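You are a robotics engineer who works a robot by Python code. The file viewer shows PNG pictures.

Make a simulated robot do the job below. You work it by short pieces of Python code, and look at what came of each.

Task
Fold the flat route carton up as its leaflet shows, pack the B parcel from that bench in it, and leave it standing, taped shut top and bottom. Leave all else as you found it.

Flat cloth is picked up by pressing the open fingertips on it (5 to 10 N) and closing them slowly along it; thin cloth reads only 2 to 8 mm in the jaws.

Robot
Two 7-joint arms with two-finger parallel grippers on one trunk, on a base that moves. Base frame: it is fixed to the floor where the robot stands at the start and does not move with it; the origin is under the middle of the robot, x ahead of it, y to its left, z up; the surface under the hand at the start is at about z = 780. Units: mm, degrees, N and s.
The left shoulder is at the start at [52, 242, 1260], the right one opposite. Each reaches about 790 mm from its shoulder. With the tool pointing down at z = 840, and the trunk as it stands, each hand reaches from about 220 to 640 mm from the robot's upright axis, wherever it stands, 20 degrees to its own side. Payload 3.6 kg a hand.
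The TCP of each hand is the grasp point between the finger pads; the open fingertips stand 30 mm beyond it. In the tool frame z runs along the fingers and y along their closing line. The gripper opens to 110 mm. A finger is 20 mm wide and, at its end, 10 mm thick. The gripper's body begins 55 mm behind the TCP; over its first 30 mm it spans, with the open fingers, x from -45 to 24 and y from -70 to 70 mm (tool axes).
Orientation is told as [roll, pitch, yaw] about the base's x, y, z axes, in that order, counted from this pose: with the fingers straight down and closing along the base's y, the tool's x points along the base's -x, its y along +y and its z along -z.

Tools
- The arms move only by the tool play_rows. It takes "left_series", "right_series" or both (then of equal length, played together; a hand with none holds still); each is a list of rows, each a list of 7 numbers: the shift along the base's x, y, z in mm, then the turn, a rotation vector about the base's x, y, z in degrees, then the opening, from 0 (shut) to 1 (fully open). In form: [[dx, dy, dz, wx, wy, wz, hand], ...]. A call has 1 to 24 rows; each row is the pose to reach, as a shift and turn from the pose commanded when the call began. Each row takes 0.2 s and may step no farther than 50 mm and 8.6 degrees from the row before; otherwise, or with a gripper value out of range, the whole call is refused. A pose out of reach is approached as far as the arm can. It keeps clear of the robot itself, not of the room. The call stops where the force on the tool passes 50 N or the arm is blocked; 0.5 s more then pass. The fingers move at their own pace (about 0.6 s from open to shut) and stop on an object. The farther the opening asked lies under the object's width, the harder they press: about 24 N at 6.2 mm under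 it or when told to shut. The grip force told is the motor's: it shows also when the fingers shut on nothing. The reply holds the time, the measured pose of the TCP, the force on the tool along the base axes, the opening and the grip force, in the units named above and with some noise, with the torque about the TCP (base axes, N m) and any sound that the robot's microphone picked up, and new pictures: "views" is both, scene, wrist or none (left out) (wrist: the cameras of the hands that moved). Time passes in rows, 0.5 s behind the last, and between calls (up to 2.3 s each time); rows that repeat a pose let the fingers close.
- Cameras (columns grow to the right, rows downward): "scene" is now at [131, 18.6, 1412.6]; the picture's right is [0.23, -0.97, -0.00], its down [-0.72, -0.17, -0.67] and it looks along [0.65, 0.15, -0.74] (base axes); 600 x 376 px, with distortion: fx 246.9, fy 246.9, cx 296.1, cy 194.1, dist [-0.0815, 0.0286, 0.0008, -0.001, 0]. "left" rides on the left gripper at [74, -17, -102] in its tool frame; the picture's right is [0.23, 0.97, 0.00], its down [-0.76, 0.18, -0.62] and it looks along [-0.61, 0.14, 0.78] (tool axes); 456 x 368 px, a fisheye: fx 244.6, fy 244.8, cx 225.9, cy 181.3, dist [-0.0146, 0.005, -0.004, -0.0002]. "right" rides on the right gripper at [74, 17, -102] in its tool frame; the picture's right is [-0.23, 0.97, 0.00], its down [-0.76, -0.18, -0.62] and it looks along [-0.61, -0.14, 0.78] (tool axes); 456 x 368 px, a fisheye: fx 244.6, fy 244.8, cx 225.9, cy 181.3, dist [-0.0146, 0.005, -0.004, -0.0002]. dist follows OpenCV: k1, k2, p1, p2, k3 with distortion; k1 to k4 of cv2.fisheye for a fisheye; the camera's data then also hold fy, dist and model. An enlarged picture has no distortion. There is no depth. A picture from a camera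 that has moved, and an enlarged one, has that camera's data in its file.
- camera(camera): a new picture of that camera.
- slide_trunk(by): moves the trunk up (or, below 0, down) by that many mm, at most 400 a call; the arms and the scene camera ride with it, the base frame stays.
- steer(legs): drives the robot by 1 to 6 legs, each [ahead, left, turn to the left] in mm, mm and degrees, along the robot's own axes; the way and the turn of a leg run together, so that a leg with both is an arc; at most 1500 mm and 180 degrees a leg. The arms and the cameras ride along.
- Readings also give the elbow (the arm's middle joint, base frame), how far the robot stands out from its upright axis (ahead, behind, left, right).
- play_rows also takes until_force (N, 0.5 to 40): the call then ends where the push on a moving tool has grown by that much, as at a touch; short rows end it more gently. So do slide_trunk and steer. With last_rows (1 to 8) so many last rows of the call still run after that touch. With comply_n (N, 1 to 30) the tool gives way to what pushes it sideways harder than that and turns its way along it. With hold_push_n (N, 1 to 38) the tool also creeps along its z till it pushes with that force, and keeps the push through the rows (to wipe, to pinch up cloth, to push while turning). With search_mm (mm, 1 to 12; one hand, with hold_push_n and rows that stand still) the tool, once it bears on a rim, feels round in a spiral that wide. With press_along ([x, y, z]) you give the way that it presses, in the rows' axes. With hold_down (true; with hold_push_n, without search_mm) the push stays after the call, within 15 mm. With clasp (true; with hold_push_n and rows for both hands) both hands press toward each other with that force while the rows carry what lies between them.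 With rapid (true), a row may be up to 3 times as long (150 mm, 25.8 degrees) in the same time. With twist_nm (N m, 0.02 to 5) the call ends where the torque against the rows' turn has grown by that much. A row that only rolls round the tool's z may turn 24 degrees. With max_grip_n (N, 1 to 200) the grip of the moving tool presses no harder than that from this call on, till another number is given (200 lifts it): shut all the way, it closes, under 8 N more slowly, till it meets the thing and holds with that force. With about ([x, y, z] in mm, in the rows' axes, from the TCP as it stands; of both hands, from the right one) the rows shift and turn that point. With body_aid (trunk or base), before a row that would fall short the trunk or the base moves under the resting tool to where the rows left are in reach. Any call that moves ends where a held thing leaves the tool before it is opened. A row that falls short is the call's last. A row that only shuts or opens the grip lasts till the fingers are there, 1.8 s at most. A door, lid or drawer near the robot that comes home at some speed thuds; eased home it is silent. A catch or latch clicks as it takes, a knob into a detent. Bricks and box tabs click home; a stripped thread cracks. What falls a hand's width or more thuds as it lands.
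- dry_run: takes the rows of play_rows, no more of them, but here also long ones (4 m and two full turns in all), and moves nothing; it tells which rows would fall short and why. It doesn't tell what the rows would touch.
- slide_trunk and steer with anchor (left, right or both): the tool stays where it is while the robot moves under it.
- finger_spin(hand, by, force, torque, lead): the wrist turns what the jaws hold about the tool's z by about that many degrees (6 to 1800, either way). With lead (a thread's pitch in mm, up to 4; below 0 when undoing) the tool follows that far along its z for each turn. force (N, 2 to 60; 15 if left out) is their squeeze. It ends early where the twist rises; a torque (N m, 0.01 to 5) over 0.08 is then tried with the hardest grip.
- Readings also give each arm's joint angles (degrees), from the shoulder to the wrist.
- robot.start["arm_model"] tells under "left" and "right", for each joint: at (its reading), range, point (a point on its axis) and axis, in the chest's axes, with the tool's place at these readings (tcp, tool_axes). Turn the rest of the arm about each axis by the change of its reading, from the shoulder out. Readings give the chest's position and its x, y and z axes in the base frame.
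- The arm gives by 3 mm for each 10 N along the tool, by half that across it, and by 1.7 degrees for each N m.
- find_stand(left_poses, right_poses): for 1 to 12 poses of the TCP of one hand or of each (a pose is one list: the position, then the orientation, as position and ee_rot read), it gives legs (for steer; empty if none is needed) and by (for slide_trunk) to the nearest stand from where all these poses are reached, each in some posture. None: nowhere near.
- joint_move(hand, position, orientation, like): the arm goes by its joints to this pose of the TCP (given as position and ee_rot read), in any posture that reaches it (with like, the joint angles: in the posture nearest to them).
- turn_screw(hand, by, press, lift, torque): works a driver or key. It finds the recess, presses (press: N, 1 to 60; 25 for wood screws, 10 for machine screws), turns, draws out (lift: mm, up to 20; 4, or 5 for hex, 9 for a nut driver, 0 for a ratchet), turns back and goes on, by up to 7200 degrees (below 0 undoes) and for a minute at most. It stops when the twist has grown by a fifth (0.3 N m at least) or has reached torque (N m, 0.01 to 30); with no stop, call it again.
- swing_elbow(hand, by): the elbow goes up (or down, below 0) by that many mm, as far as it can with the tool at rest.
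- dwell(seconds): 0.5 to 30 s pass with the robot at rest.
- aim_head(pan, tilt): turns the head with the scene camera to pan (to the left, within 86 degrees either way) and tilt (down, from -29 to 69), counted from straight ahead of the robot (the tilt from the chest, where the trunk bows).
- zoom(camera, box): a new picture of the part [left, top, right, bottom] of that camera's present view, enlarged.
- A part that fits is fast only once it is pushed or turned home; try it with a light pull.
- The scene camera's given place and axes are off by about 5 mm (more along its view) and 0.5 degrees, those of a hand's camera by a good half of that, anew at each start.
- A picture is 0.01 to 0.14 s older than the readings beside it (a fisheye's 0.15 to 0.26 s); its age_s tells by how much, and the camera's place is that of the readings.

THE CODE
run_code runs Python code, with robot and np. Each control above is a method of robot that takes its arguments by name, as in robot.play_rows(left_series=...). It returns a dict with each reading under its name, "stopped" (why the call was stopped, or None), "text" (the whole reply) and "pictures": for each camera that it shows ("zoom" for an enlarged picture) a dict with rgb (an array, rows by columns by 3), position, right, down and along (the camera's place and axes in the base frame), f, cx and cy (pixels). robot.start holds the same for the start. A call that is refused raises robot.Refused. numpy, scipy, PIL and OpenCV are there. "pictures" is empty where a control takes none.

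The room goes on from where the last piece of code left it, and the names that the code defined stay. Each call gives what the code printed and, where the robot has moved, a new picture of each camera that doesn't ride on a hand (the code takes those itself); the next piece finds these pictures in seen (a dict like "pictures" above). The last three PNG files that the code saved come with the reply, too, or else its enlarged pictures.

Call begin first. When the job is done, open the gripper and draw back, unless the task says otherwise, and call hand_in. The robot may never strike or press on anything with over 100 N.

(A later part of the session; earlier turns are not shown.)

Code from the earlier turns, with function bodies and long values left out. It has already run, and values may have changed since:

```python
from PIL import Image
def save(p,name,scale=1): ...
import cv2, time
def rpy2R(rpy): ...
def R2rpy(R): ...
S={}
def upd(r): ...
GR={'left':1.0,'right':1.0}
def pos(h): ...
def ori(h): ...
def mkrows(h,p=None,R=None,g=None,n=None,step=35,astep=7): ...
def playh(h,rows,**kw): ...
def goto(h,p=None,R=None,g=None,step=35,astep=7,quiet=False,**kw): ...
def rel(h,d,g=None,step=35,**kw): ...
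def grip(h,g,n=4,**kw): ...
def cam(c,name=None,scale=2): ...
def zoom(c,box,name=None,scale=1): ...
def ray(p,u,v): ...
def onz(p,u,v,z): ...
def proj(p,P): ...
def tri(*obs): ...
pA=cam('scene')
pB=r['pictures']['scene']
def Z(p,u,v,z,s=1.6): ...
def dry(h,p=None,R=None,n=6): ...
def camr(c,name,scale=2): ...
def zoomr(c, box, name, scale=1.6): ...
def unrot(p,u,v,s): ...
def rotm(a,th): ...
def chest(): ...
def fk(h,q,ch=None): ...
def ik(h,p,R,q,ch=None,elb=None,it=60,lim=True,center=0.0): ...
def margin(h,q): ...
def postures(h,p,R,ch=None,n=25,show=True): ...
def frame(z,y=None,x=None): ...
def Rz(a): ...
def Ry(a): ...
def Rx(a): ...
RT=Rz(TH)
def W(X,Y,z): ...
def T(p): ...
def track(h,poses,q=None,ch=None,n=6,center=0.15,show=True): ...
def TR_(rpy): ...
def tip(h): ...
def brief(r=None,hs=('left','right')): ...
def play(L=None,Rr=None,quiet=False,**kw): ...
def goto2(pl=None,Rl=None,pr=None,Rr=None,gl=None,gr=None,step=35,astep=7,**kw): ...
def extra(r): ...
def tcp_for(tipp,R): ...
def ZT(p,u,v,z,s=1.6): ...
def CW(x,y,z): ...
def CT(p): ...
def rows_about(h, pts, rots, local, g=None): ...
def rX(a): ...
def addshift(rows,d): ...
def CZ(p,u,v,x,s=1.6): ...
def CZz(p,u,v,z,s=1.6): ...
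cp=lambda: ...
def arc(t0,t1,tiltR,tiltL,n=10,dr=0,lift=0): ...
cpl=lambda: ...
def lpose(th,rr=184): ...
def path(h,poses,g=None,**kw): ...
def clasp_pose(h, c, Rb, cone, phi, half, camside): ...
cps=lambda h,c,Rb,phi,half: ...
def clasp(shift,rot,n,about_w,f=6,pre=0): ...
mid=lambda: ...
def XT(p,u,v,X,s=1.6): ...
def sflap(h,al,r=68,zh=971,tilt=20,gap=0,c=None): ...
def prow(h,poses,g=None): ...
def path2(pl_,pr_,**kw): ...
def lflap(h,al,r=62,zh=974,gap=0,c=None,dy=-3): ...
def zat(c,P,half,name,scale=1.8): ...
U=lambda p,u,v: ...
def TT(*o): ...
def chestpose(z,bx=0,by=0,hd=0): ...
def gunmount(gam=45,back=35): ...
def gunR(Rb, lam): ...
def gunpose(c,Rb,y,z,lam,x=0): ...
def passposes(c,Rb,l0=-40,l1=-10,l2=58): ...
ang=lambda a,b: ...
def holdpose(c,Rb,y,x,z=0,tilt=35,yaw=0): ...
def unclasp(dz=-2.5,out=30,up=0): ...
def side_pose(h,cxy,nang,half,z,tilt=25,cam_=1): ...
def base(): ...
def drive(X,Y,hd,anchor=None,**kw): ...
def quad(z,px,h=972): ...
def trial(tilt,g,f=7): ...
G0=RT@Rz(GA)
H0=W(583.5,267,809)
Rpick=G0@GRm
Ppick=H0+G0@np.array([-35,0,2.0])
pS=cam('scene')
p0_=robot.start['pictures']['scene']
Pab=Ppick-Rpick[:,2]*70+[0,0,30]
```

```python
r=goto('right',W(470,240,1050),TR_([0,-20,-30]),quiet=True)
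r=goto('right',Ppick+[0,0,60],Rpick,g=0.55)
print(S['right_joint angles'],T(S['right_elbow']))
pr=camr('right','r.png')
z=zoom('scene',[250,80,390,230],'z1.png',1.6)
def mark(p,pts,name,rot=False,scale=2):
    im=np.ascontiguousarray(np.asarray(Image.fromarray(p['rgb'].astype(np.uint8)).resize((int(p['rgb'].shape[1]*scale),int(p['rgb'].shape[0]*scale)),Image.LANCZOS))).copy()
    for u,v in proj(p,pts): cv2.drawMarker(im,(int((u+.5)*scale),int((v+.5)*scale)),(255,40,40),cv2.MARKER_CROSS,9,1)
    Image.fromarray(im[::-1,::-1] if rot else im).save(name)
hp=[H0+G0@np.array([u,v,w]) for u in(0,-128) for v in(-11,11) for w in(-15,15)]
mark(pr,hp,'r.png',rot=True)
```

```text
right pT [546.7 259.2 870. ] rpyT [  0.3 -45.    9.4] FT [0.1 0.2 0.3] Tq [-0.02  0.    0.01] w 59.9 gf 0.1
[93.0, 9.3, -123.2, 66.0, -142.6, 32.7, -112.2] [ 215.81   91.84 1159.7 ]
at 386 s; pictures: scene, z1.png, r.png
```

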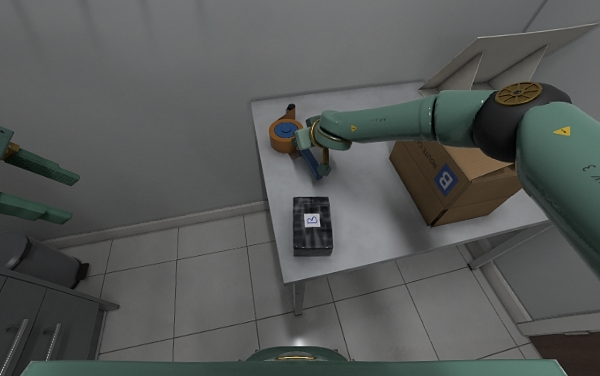

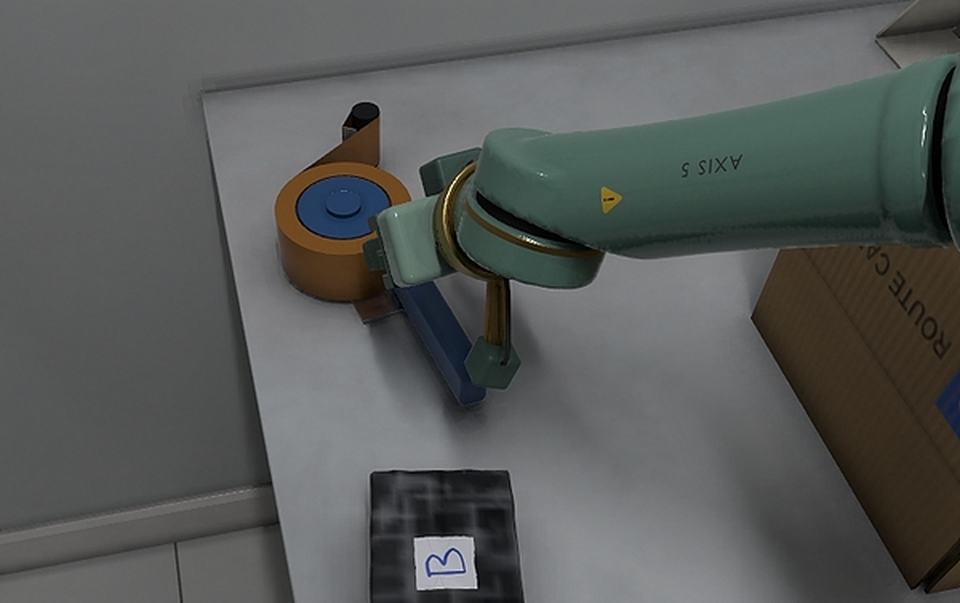

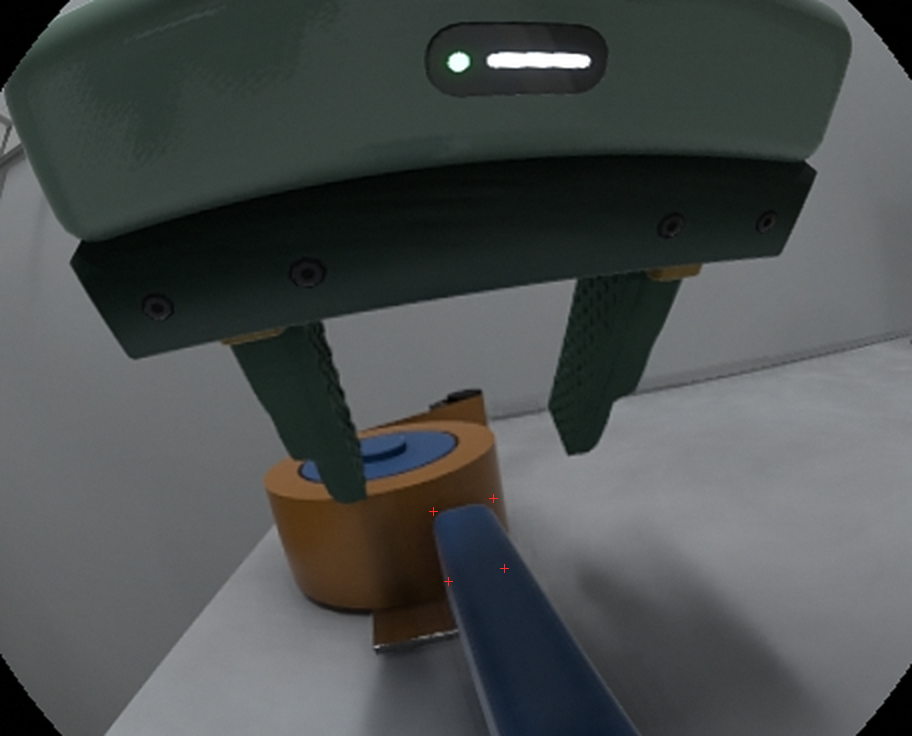

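```python
Ppick=H0+G0@np.array([-37,0,3.5])
r=goto('right',Ppick+[0,0,20],Rpick,g=0.45,step=15,quiet=True)
r=goto('right',Ppick,Rpick,step=3,until_force=4)
r=grip('right',0.25,3,quiet=True)
r=grip('right',0.0,5)
PICK=(pos('right').copy(),ori('right').copy()); BASE_PICK=base().copy(); print(S['right_mean force'],S['right_joint angles'])
pr=camr('right','r.png')
z=zoom('scene',[250,80,390,230],'z1.png',1.6)
```

```text
right pT [546.  260.9 811.9] rpyT [ -0.3 -45.1   9.9] FT [0.2 0.4 0.2] Tq [-0.02  0.   -0.02] w 49.1 gf 0.1
right pT [545.8 260.9 812.3] rpyT [ -0.3 -45.2   9.7] FT [-2.  -0.7  3.2] Tq [0.14 0.29 0.03] w 21.9 gf 24.0
[0.21, -0.57, 1.46] [84.3, 5.8, -122.5, 55.9, -147.2, 28.4, -110.0]
at 391 s; pictures: scene, r.png, z1.png
```

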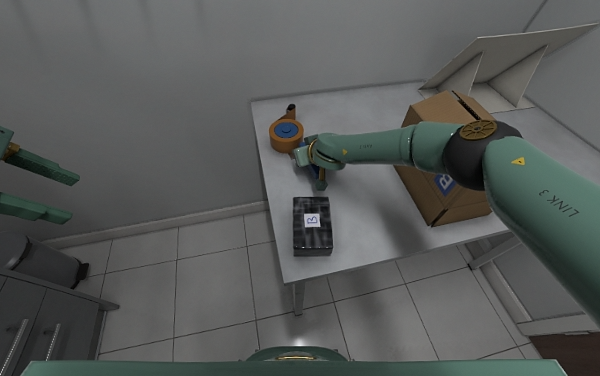

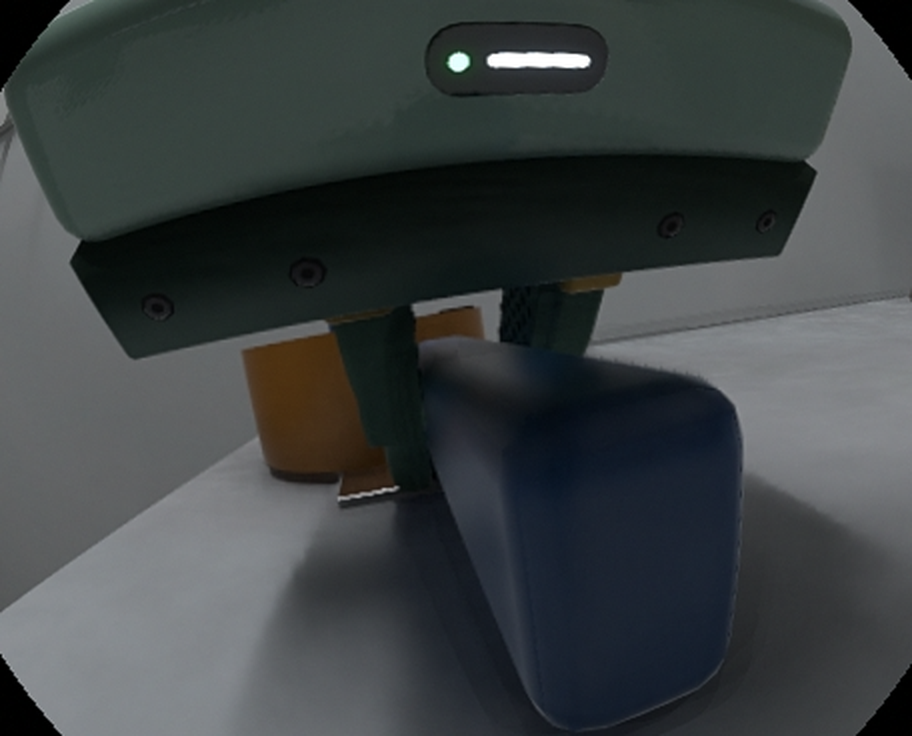

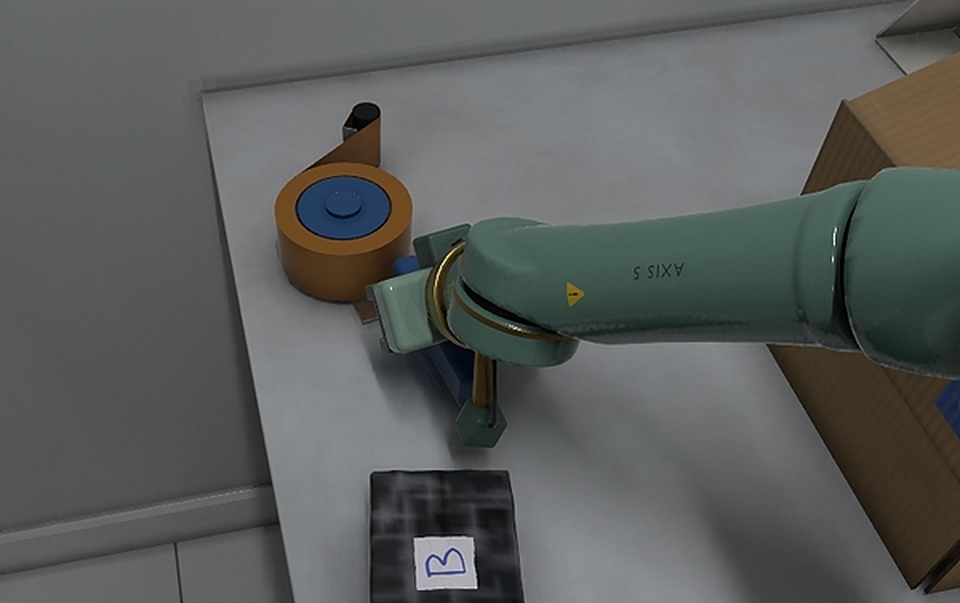

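```python
prA=pr
r=rel('right',[0,0,25],step=4)
r=upd(robot.dwell(seconds=2)); print(RT.T@np.array(S['right_mean force']),RT.T@np.array(S['right_ft_torque']))
pr=camr('right','r.png')
z=zoom('scene',[250,80,390,230],'z1.png',1.6)
```

```text
right pT [545.6 261.6 836.4] rpyT [ -0.6 -44.9  10. ] FT [-0.3 -0.3 -3. ] Tq [-0.13  0.3   0.02] w 21.9 gf 23.8
[ 0.09 -0.05 -4.22] [-0.13  0.32  0.01]
at 396 s; pictures: scene, r.png, z1.png
```

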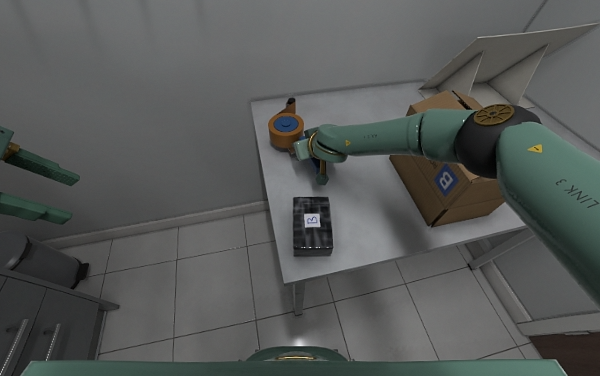

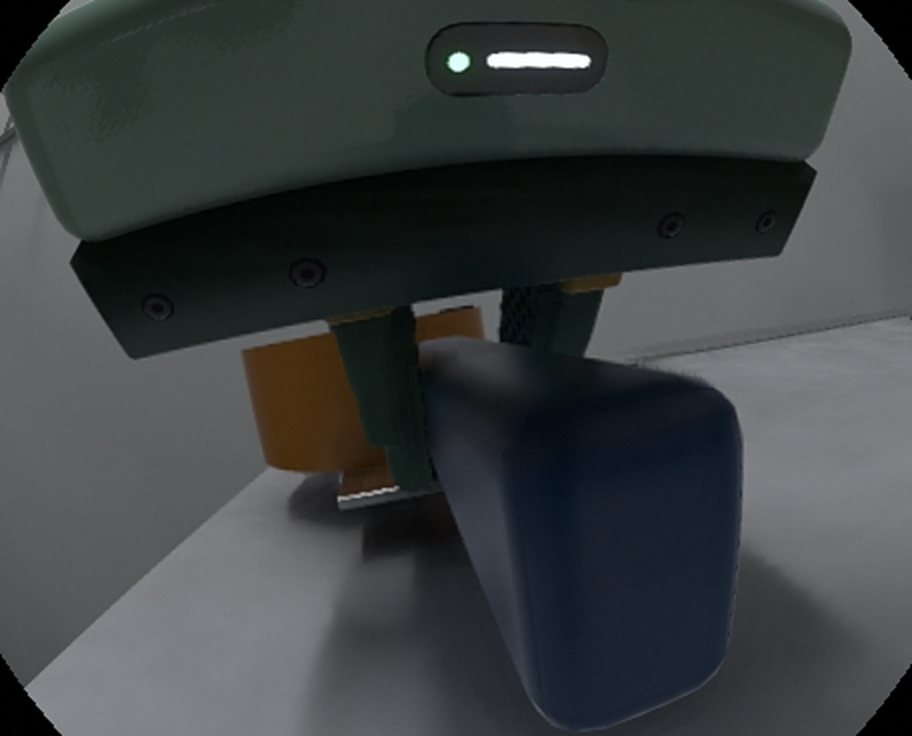

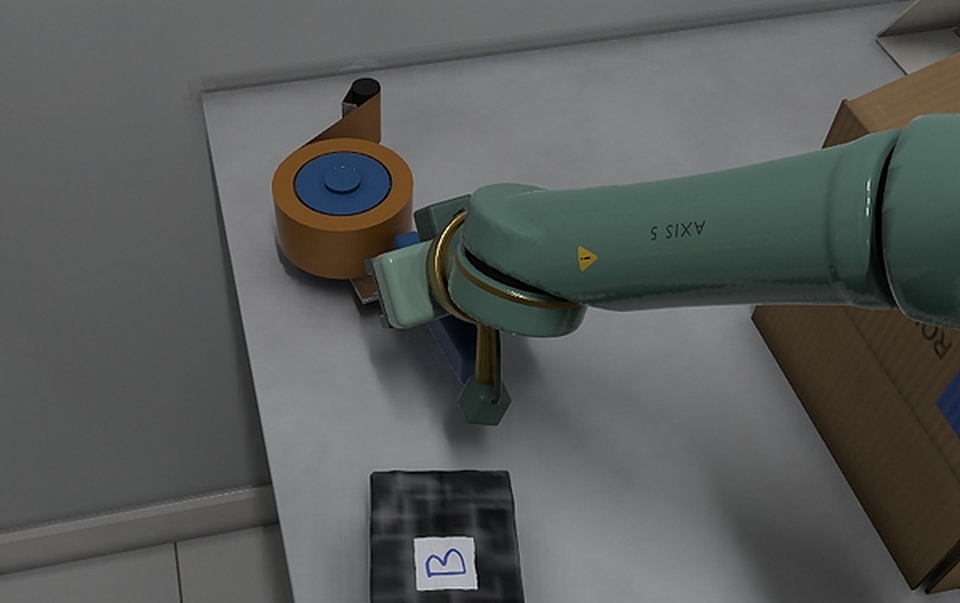

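```python
RO0=W(747.5,262.4,810)
GP=G0.T@(PICK[0]-RO0); GRm=G0.T@PICK[1]; print(GP,R2rpy(GRm))
RbC=RT@Rz(90)
r=rel('right',RT@np.array([-60,0,200]),step=25)
r=upd(robot.slide_trunk(by=80)); brief(r,['right']); print(T(S['chest position']))
Rv=gunR(RbC,-9)@GRm
q=track('right',[(W(430,270,1200),TR_([0,-10,-30])),(W(380,300,1270),Rv)])
```

```text
[-199.09   32.54    2.3 ] [ -0.3 -45.2   0. ]
right pT [ 487.4  261.  1037.3] rpyT [ -0.5 -44.8  10.1] FT [ 0.4 -0.6 -4.5] Tq [-0.13  0.31  0.01] w 21.9 gf 24.1
right pT [ 488.2  260.8 1116.1] rpyT [ -0.6 -45.2  10. ] FT [ 1.   0.1 -4.2] Tq [-0.15  0.33 -0.02] w 21.9 gf 23.9
[ -68.83  426.79 1280.9 ]
[ 119.    9. -109.   71. -102.   99. -135.] mg 32 err 0.0 elbT [ 176.  105. 1400.] wrT [ 401.  286. 1387.]
[104.  25. -82.  72. -75.  98. -78.] mg 48 err 0.0 elbT [ 161.   23. 1331.] wrT [ 402.  166. 1403.]
at 400 s; pictures: scene
```

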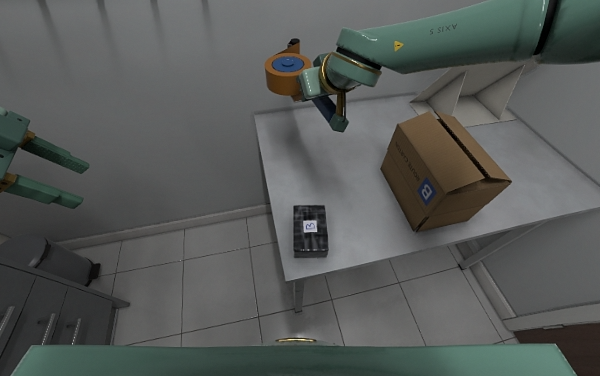

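```python
r=goto('right',W(430,270,1200),TR_([0,-10,-30]),astep=5,step=25,quiet=True)
r=goto('right',W(380,300,1270),Rv,astep=5,step=25); print(S['right_joint angles'],T(S['right_elbow']))
def gunnow():
    G=ori('right')@GRm.T; return pos('right')-G@GP,G
ro,G=gunnow(); print(T(ro))
r=goto('left',W(380,480,1130),TR_([0,-25,-100]),g=1.0)
pl=cam('left')
def gunpts():
    ro,G=gunnow(); P=[]
    for w in(-26,26):
        P+= [ro+G@np.array([12*np.cos(a),12*np.sin(a),w]) for a in np.radians([0,90,180,270])]+[ro+G@np.array([-11.2,25.3,w])]
    return np.array(P)
mark(pl,gunpts(),'l.png',rot=True)
zg=zat('left',ro,45,'z1.png',2); mark(zg,gunpts(),'z1.png',rot=True)
zs_=zat('scene',ro,50,'z2.png',1.6); mark(zs_,gunpts(),'z2.png',scale=1.6)
```

```text
right pT [ 381.6  298.7 1268.5] rpyT [-12.7  43.9 -98.4] FT [-0.3 -0.6 -3.7] Tq [-0.03  0.01  0.  ] w 21.9 gf 24.2
[111.9, 24.5, -96.4, 71.6, -61.1, 91.8, -82.1] [ 151.45   26.48 1366.7 ]
[ 318.64  299.88 1076.84]
left pT [ 380.6  480.8 1131.3] rpyT [   0.1  -25.  -100. ] FT [-0.6  0.3  0.5] Tq [-0.01  0.02  0.01] w 110.3 gf 0.0
at 408 s; pictures: scene, l.png, z1.png, z2.png
```

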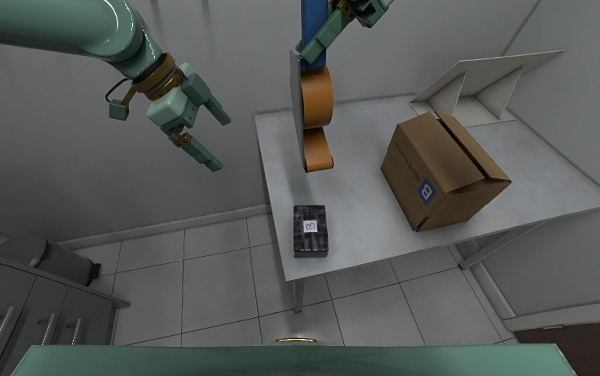

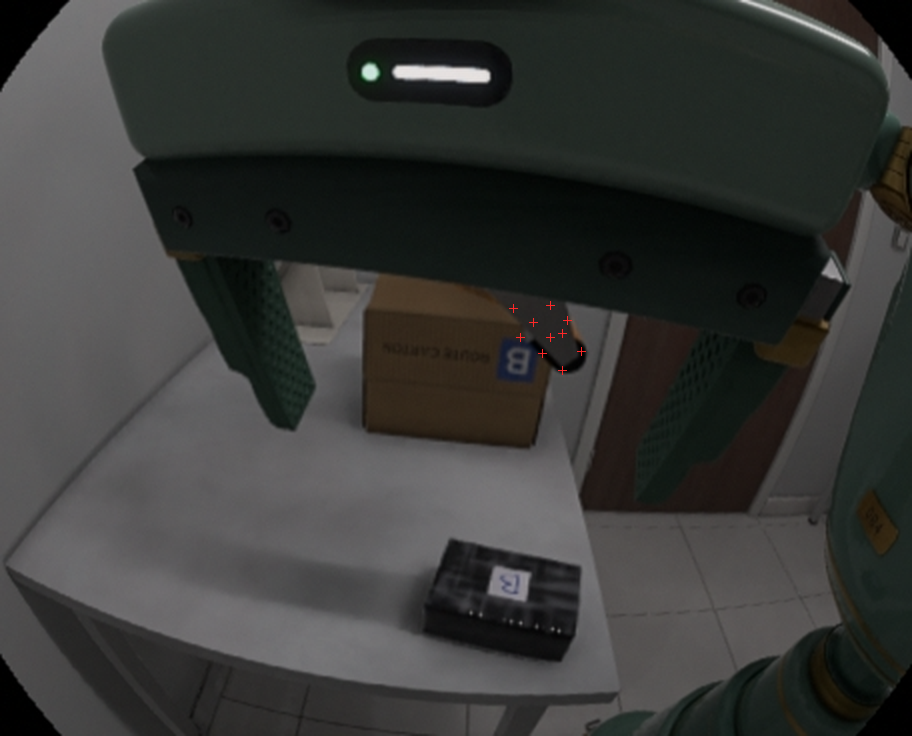

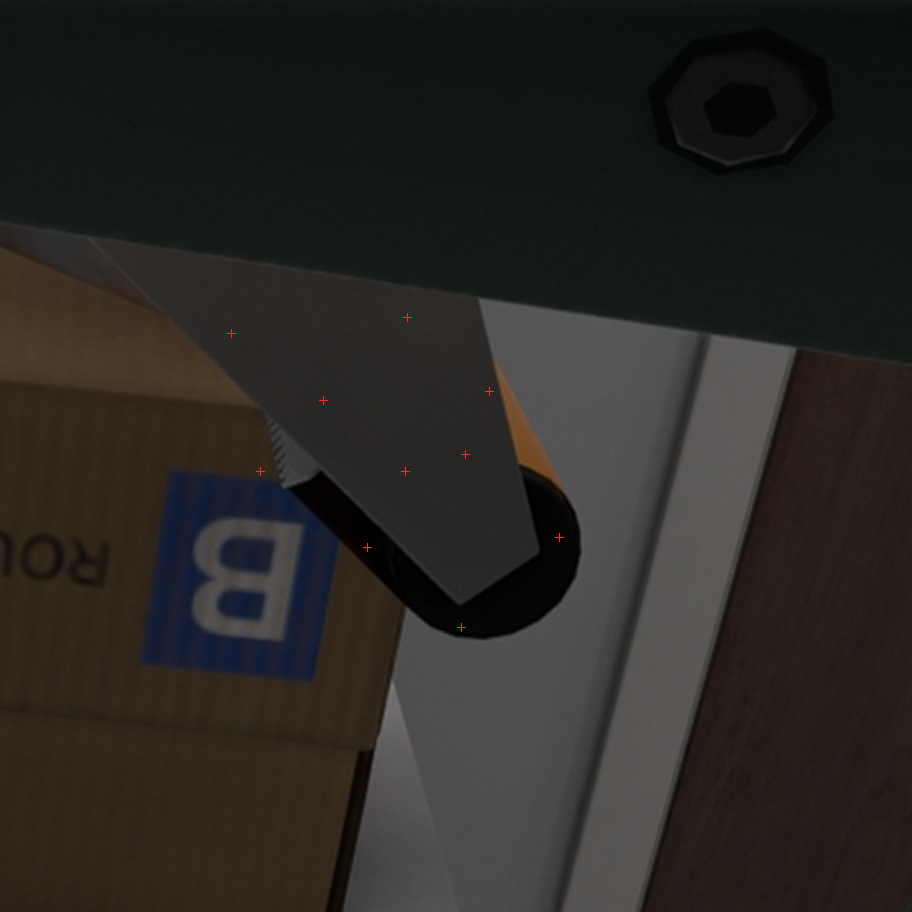

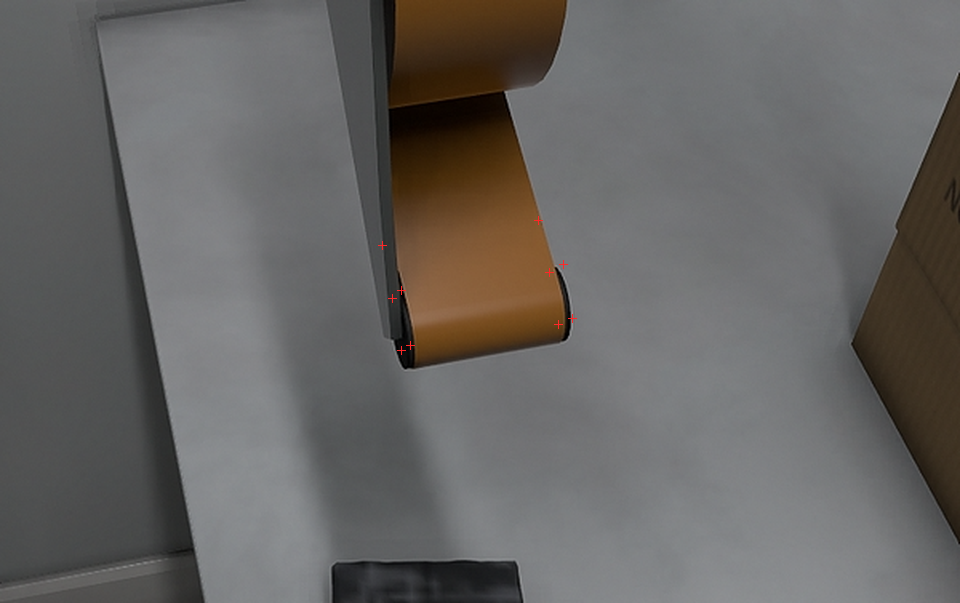

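```python
GP=GP+np.array([-1.5,2.5,0])
r=goto('left',W(350,600,1150),TR_([0,-25,-40]),quiet=True)
r=drive(-115,0,0)
r=drive(-5,0,22)
r=upd(robot.aim_head(pan=-28,tilt=52))
print(T(gunnow()[0]),T(S['right_elbow']))
z=zoom('scene',[200,90,420,300],'z1.png',1.6)
```

```text
left pT [ 287.9  250.2 1149.7] rpyT [ -0.1 -25.  -28.3] FT [-0.5  0.3  0.4] Tq [-0.03  0.02  0.02] w 110.3 gf 0.0
right pT [ 382.8  -36.7 1269. ] rpyT [-13.5  44.3 -87. ] FT [-0.6 -0.5 -4.2] Tq [-0.04  0.01 -0.02] w 21.9 gf 23.9
base [-111.25   -3.46   -0.1 ] [600.0, 305.0, 548.0, 414.0]
left pT [ 271.5  382.5 1149.3] rpyT [  0.  -25.   -6.6] FT [-0.3  0.  -0.2] Tq [-0.01  0.03  0.01] w 110.3 gf 0.0
right pT [ 466.3  151.2 1268.2] rpyT [-13.5  44.3 -65.1] FT [ 0.4 -0.9 -4.4] Tq [0. 0. 0.] w 21.9 gf 24.4
base [-7.78 -2.14 21.7 ] [599.0, 292.0, 547.0, 415.0]
[ 409.19  116.23 1075.65] [ 429.72 -203.92 1362.3 ]
at 417 s; pictures: scene, z1.png
```

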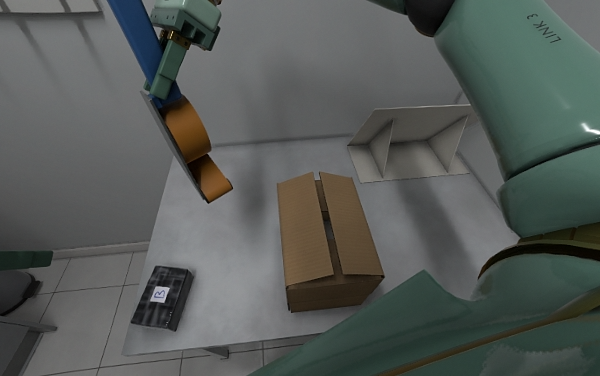

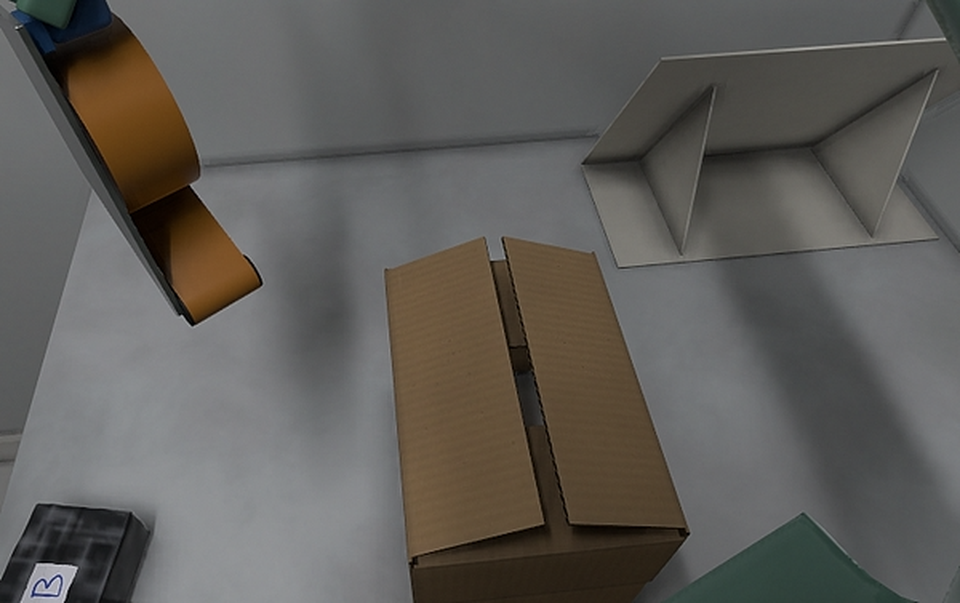

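```python
q4=quad(z,[(385,270),(594,252),(688,532),(410,560)])
cB=W(379.5,-84.3,974); Rb=RT@Rz(90)
def BT(p): return Rb.T@(np.array(p)-cB)
def roller(): return np.round(BT(gunnow()[0]),1)
def lam():
    u=Rb.T@gunnow()[1][:,0]; return round(np.degrees(np.arctan2(-u[1],-u[2])),1)
r=goto('right',*gunpose(cB,Rb,-165,95,-18),step=25,astep=5); print(roller(),lam(),S['right_joint angles'],T(S['right_elbow']))
dry('right',*gunpose(cB,Rb,-160,-45,-20))
RH=TR_([0,-25,0])
def hold1(y,z): return cB+Rb@np.array([0,y,z+4.2])-RH[:,2]*30,RH
q=track('left',[hold1(-25,70),hold1(-25,0)])
```

```text
[array([503.2,   8.1, 972. ]), array([ 503.3, -177.8,  972. ]), array([ 252.2, -177.2,  972. ]), array([254.8,   8. , 972. ])]
long -0.06 short 89.61 skew -0.33 centre [378.38 -84.72 972.  ]
right pT [ 638.9  -88.5 1250.6] rpyT [ -25.1   42.  -107.1] FT [-0.5 -0.4 -3.7] Tq [-0.01  0.   -0.02] w 21.9 gf 24.1
[  -2.2 -163.6   96.9] -18.2 [110.2, 47.4, -101.7, 53.0, -68.4, 106.7, -88.1] [ 411.33 -323.29 1340.1 ]
every row is in reach
[-65. 146.  77. 123.  95. -95. 154.] mg 1 err 424.8 elbT [ 136.  474. 1374.] wrT [ 285.  230. 1331.]
[-65. 146.  71. 126.  86. -96. 163.] mg 1 err 463.6 elbT [ 136.  475. 1371.] wrT [ 276.  233. 1297.]
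at 420 s; pictures: scene
```

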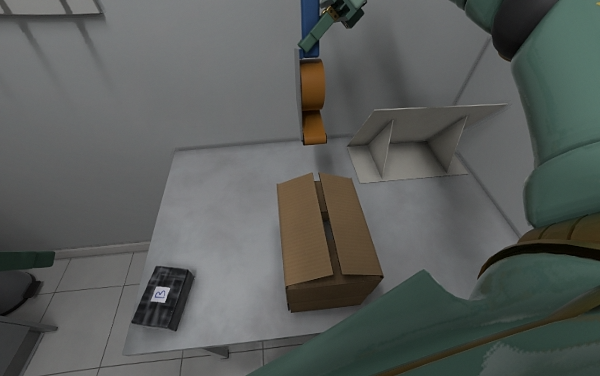

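```python
print(S['left_joint angles'],T(S['left_elbow']),T(pos('left')))
o=postures('left',*hold1(-25,70),n=14)
dry('left',*hold1(-25,70),n=12)
```

```text
[-17.6, 131.6, 16.0, 133.7, 106.8, -40.3, 45.2] [ -34.49  488.84 1472.7 ] [ 272.37  382.78 1150.4 ]
left hand would fall short: row 5, 6, 7, 8, 9, 10, 11, 12 (row 5: joint 1, 2 at its end (1 is at the shoulder); short by 16.0 mm and 0.0 degrees; another posture of the arm reaches the last pose; with body_aid the robot looks for a place from which the rows are in reach)
at 420 s; pictures: scene
```

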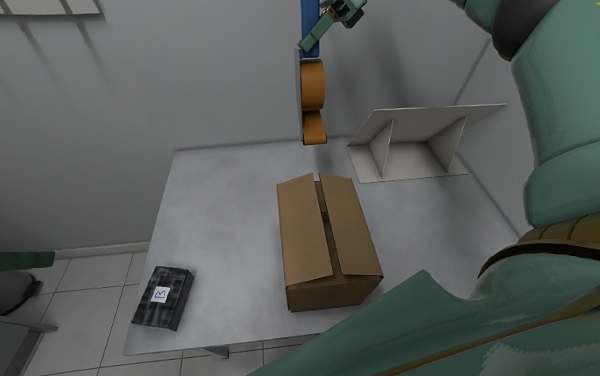

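```python
def hold1(y,z,yaw=-60,tilt=28,x=0):
    R=Rb@Rz(-90)@rpy2R([0,-tilt,yaw]); return cB+Rb@np.array([x+10*0,y,z+10*np.sin(np.radians(tilt))])-R[:,2]*30+(R[:,2]*[1,1,0])/np.sin(np.radians(tilt))*10*np.cos(np.radians(tilt)),R
o=postures('left',*hold1(-15,70),n=14); o=postures('left',*hold1(-15,0),n=14)
def jmove(h,p,R,like):
    r=upd(robot.joint_move(hand=h,position=[float(x) for x in p],orientation=[float(x) for x in R2rpy(R)],like=[float(x) for x in like])); brief(r,[h]); print(S[h+'_joint angles'],T(S[h+'_elbow'])); return r
o=postures('left',W(340,300,1130),TR_([0,-25,-50]),n=10)
```

```text
[ 80. -10. -84.  90.  92. -85.  42.] mg 13 elb [ 336.  293. 1210.]
[  74.  -11.  -79.   90. -145.   92.  167.] mg 5 elb [ 329.  285. 1182.]
[ 120.  -19. -120.   90.  118.  -33.   27.] mg 4 elb [ 328.  244. 1394.]
[ 108.  -13. -109.   90. -100.   49. -169.] mg 3 elb [ 341.  278. 1342.]
[ 67. -10. -84.  86.  81. -84.  36.] mg 13 elb [ 314.  283. 1145.]
[ 100.  -16. -116.   86. -107.   43. -165.] mg 7 elb [ 347.  268. 1299.]
[  65.  -10.  -82.   86. -150.   86.  166.] mg 6 elb [ 310.  280. 1138.]
[  79.   52.  -68.  118. -118.   94.  144.] mg 26 elb [ 125.  538. 1238.]
[ 85.  53. -75. 118. 118. -89.  18.] mg 26 elb [ 123.  540. 1256.]
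at 420 s; pictures: none, as the robot has not moved
```

```python
r=jmove('left',W(340,300,1130),TR_([0,-25,-50]),[85,53,-75,118,118,-89,18])
r=goto('left',*hold1(-10,65),g=0.82); print(S['left_joint angles'],T(S['left_elbow']))
pl=camr('left','l.png')
```

```text
left pT [ 339.6  299.4 1130. ] rpyT [  0.1 -25.2 -50. ] FT [-1.4  0.7 -0.6] Tq [-0.01  0.    0.03] w 110.3 gf 0.1
[85.4, 53.0, -74.5, 117.9, 118.4, -89.2, 18.8] [  58.93  530.81 1252.2 ]
left pT [ 387.4  -82.1 1070.5] rpyT [  0.2 -27.6 -60.2] FT [1.4 0.3 0.2] Tq [-0.05  0.01 -0.01] w 90.1 gf 0.1
[82.5, -10.3, -86.5, 90.3, 92.9, -82.3, 42.9] [ 254.67  271.48 1218.3 ]
at 426 s; pictures: scene, l.png
```

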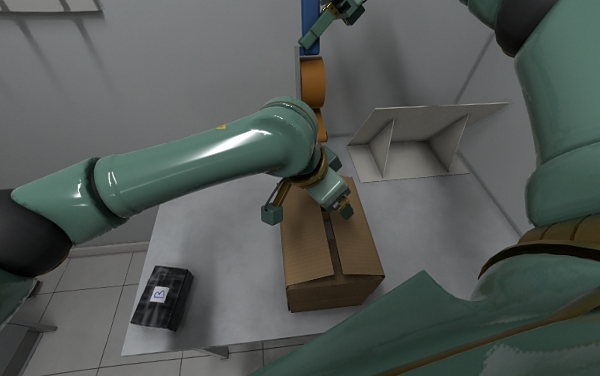

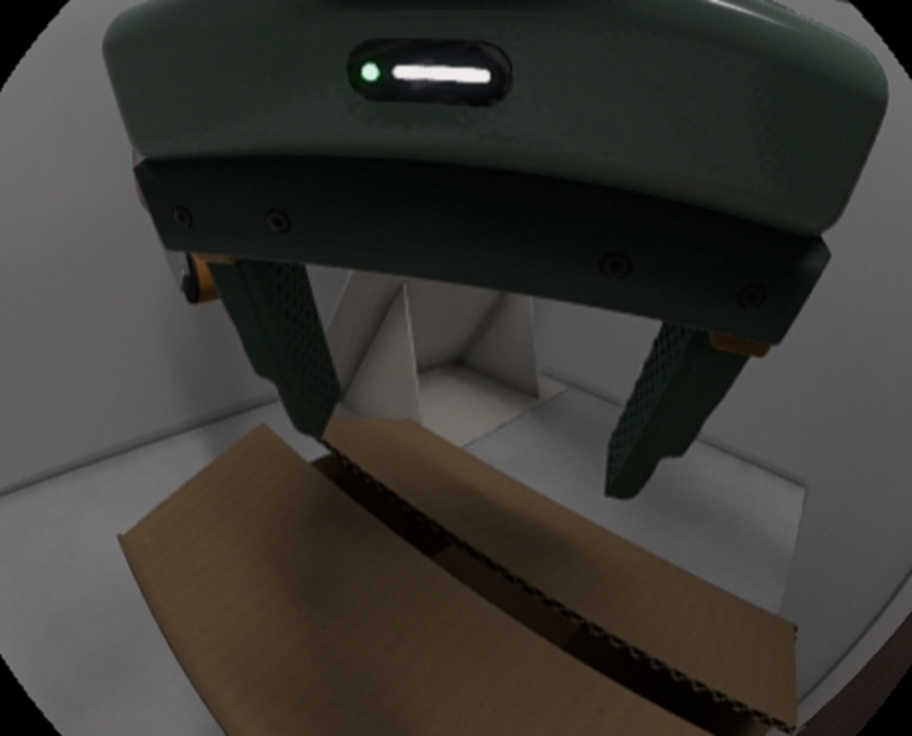

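```python
r=goto('left',*hold1(15,45),quiet=True)
r=goto('left',*hold1(15,2),step=4,until_force=12)
r=play(L=[[0,0,0,0,0,0,GR['left']]]*10,hold_push_n=14,press_along=[0,0,-1],hold_down=True)
print(BT(tip('left')))
pl=camr('left','l.png')
z=zoom('scene',[220,100,420,320],'z1.png',1.6)
```

```text
left pT [ 360.4  -78.2 1008.7] rpyT [  0.1 -28.4 -59.9] FT [-0.5  0.6  5.9] Tq [-0.04 -0.01 -0.1 ] w 89.5 gf 0.0
left pT [ 361.1  -78.1 1004.4] rpyT [  0.1 -28.7 -59.9] FT [-0.3  0.1 13.8] Tq [-0.04  0.02 -0.16] w 89.4 gf 0.0
[-6.19 11.18  4.09]
at 432 s; pictures: scene, l.png, z1.png
```

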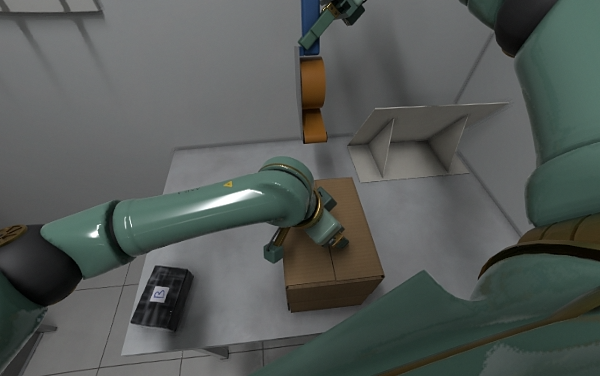

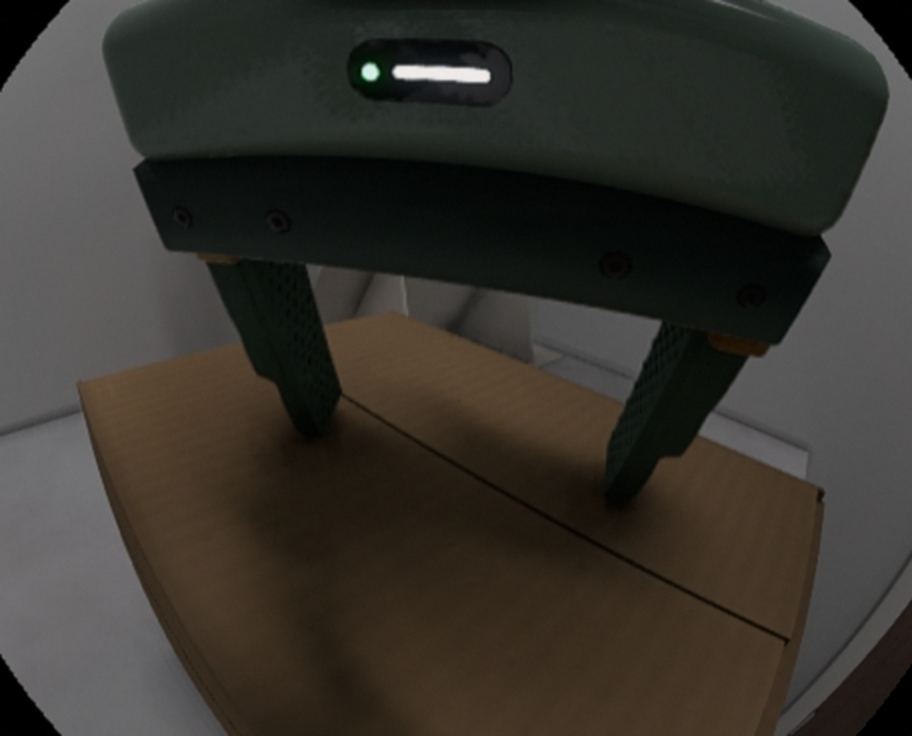

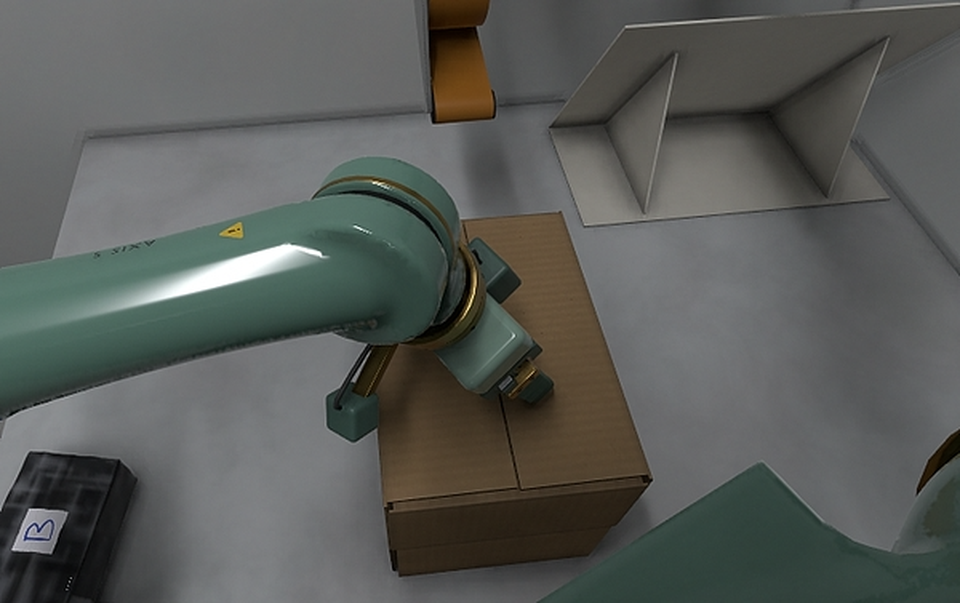

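```python
for q in [(345,396),(560,524),(788,641),(79,383),(394,312),(822,490)]: print('L',np.round(BT(onz(*U(pl,*q),973.5)),1))
for q in [(463,220),(518,489),(560,212),(651,478),(386,503)]: print('S',np.round(BT(onz(z,q[0]/1.6,q[1]/1.6,973.5)),1))
r=goto('right',*gunpose(cB,Rb,-158,20,-20),step=20,quiet=True); print(roller())
z=zoom('scene',[270,120,380,210],'z1.png',1.6); mark(z,gunpts(),'z1.png',scale=1.6)
pl=camr('left','l.png'); mark(pl,gunpts(),'l.png',rot=True)
```

```text
L [ -4.5 -42.5  -0.5]
L [-4.2 52.6 -0.5]
L [ -3.9 123.3  -0.5]
L [  86.4 -118.1   -0.5]
L [ -92.4 -113.8   -0.5]
L [-92.8 126.4  -0.5]
S [  -1.  -121.6   -0.5]
S [  0.7 124.9  -0.5]
S [ -91.9 -121.2   -0.5]
S [-92.5 127.9  -0.5]
S [ 91.6 124.1  -0.5]
[  -0.2 -160.    20.2]
at 433 s; pictures: scene, z1.png, l.png
```

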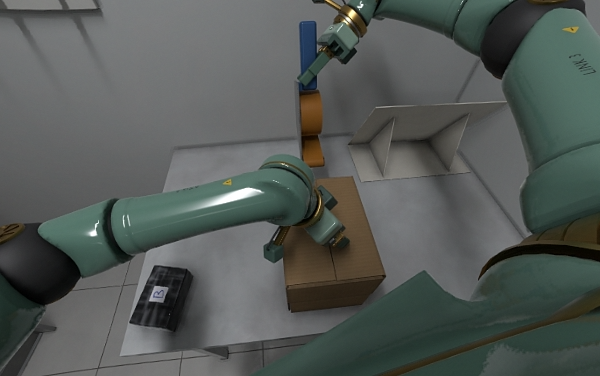

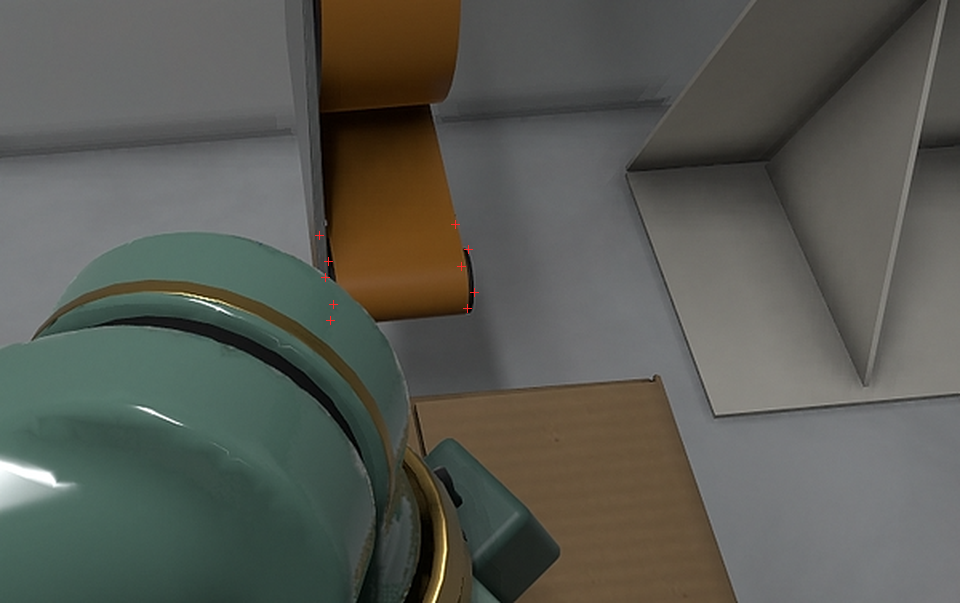

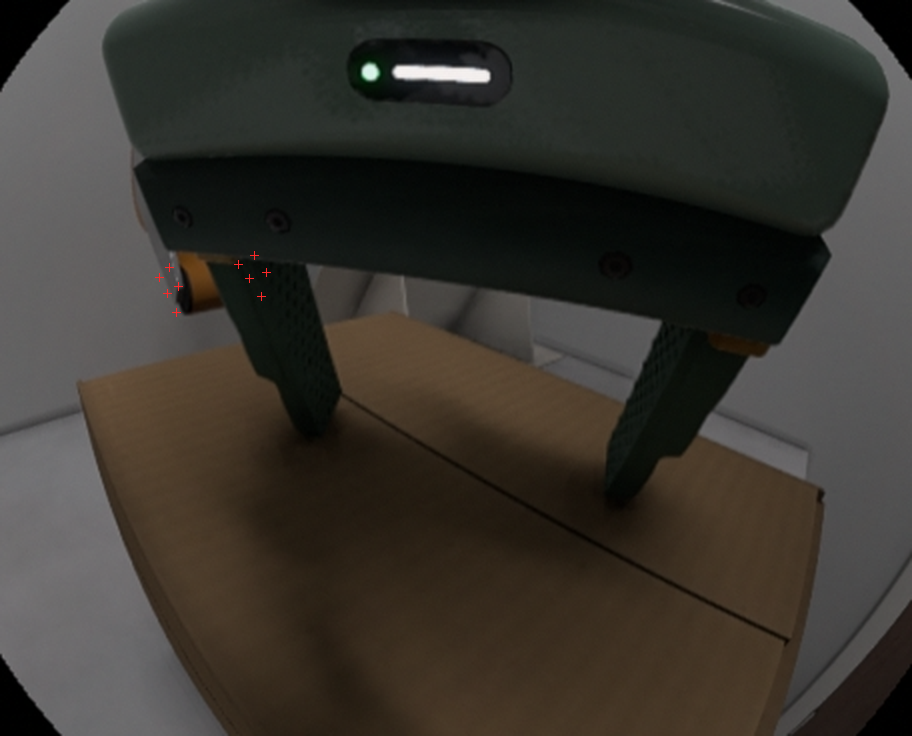

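```python
r=goto('right',*gunpose(cB,Rb,-155,-50,-20,x=-0.5),step=15,until_force=5); print(roller(),lam())
r=upd(robot.dwell(seconds=1)); F0=np.array(S['right_mean force']); print(F0)
def gf(): return np.round(Rb.T@(np.array(S['right_force'])-F0),1)
def gfm(): return np.round(Rb.T@(np.array(S['right_mean force'])-F0),1)
r=rel('right',Rb[:,1]*26,step=1.3,until_force=2.5); print(roller(),lam(),gf()); brief(None,['left'])
```

```text
right pT [ 637.7  -87.6 1099.1] rpyT [ -27.9   41.3 -109.5] FT [-0.5  0.2 -3.1] Tq [-0.   -0.04 -0.01] w 21.9 gf 24.5
[  -0.4 -155.5  -50.8] -20.4
[-0.06  0.17 -3.96]
STOPPED: stopped in row 17 (right hand): the force on the tool changed by as much as was asked; the commanded pose now 
right pT [ 617.8  -86.6 1100.6] rpyT [ -27.    41.3 -109. ] FT [ 0.9  0.1 -4.3] Tq [-0.05 -0.27 -0.04] w 21.9 gf 24.6
[   0.2 -137.6  -50.4] -19.7 [-0.  -1.  -0.3]
left pT [ 361.   -78.2 1004.4] rpyT [  0.1 -28.7 -59.9] FT [-0.1 -0.4 13.8] Tq [-0.07  0.01 -0.14] w 89.5 gf 0.0
at 442 s; pictures: scene
```

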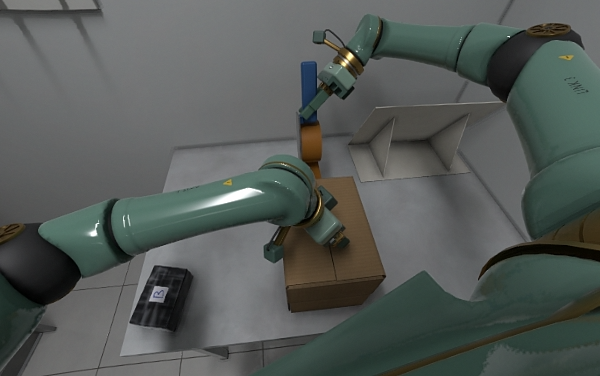

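```python
yb=Rb[:,1]; fl=lambda a:[float(x) for x in a]
r=play(Rr=[[0,0,0,0,0,0,0]]*10,hold_push_n=4,press_along=fl(yb)); print(roller(),lam(),gfm())
r=play(Rr=[[0,0,2*(i+1),0,0,0,0] for i in range(10)],hold_push_n=4,press_along=fl(yb)); print(roller(),lam(),gf())
r=upd(robot.dwell(seconds=1)); print(gfm(),Rb.T@np.array(S['left_mean force'])); extra(r)
pr=camr('right','r.png')
```

```text
right pT [ 616.3  -86.3 1099.2] rpyT [ -26.6   41.6 -108.5] FT [ 3.   0.6 -4. ] Tq [-0.05 -0.5  -0.06] w 21.9 gf 24.6
[   0.6 -137.3  -52.5] -19.3 [-0.2 -2.6 -0.2]
right pT [ 616.6  -87.7 1120.5] rpyT [ -26.5   41.8 -108.4] FT [ 3.5  0.7 -4.7] Tq [-0.06 -0.65 -0.02] w 21.9 gf 23.3
[  -0.3 -138.   -31.4] -19.2 [ 0.6 -3.5 -0.7]
[-0.3 -3.3 -0.7] [ 0.51  0.75 13.67]
at 447 s; pictures: scene, r.png
```

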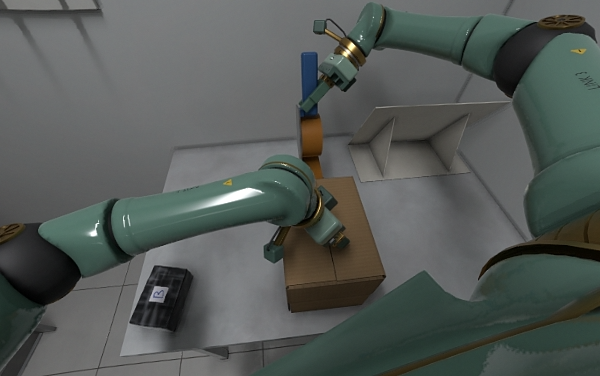

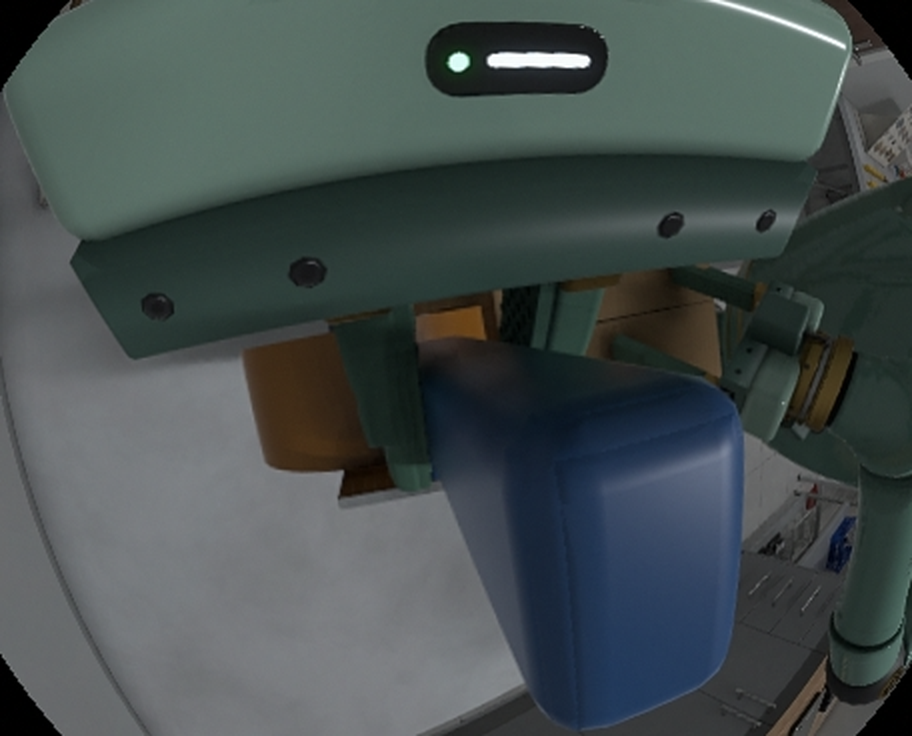

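```python
r=rel('right',-yb*7,step=1.5); r=upd(robot.dwell(seconds=1)); print(roller(),gfm())
r=rel('right',[0,0,8],step=2); print(gf()); r=upd(robot.dwell(seconds=1.5)); print(roller(),gfm(),Rb.T@np.array(S['right_ft_torque'])); extra(r)
zz=zoomr('right',[380,250,560,400],'z1.png')
z=zoom('scene',[280,130,370,200],'z2.png',1.6)
```

```text
right pT [ 619.9  -87.4 1117.9] rpyT [ -28.    41.4 -109.1] FT [-0.3 -0.7 -3.7] Tq [ 0.01 -0.03 -0.04] w 21.9 gf 24.1
[  -0.3 -138.1  -32. ] [-0.1  0.3 -0.5]
right pT [ 620.9  -87.6 1127.4] rpyT [ -27.9   41.2 -109.2] FT [ 0.5 -0.1 -3.9] Tq [-0.02 -0.04 -0.01] w 21.9 gf 23.6
[-0.3 -0.5  0.1]
[  -1.2 -138.6  -22.3] [-0.  -0.  -0.1] [-0.05 -0.02  0.01]
at 452 s; pictures: scene, z1.png, z2.png
```

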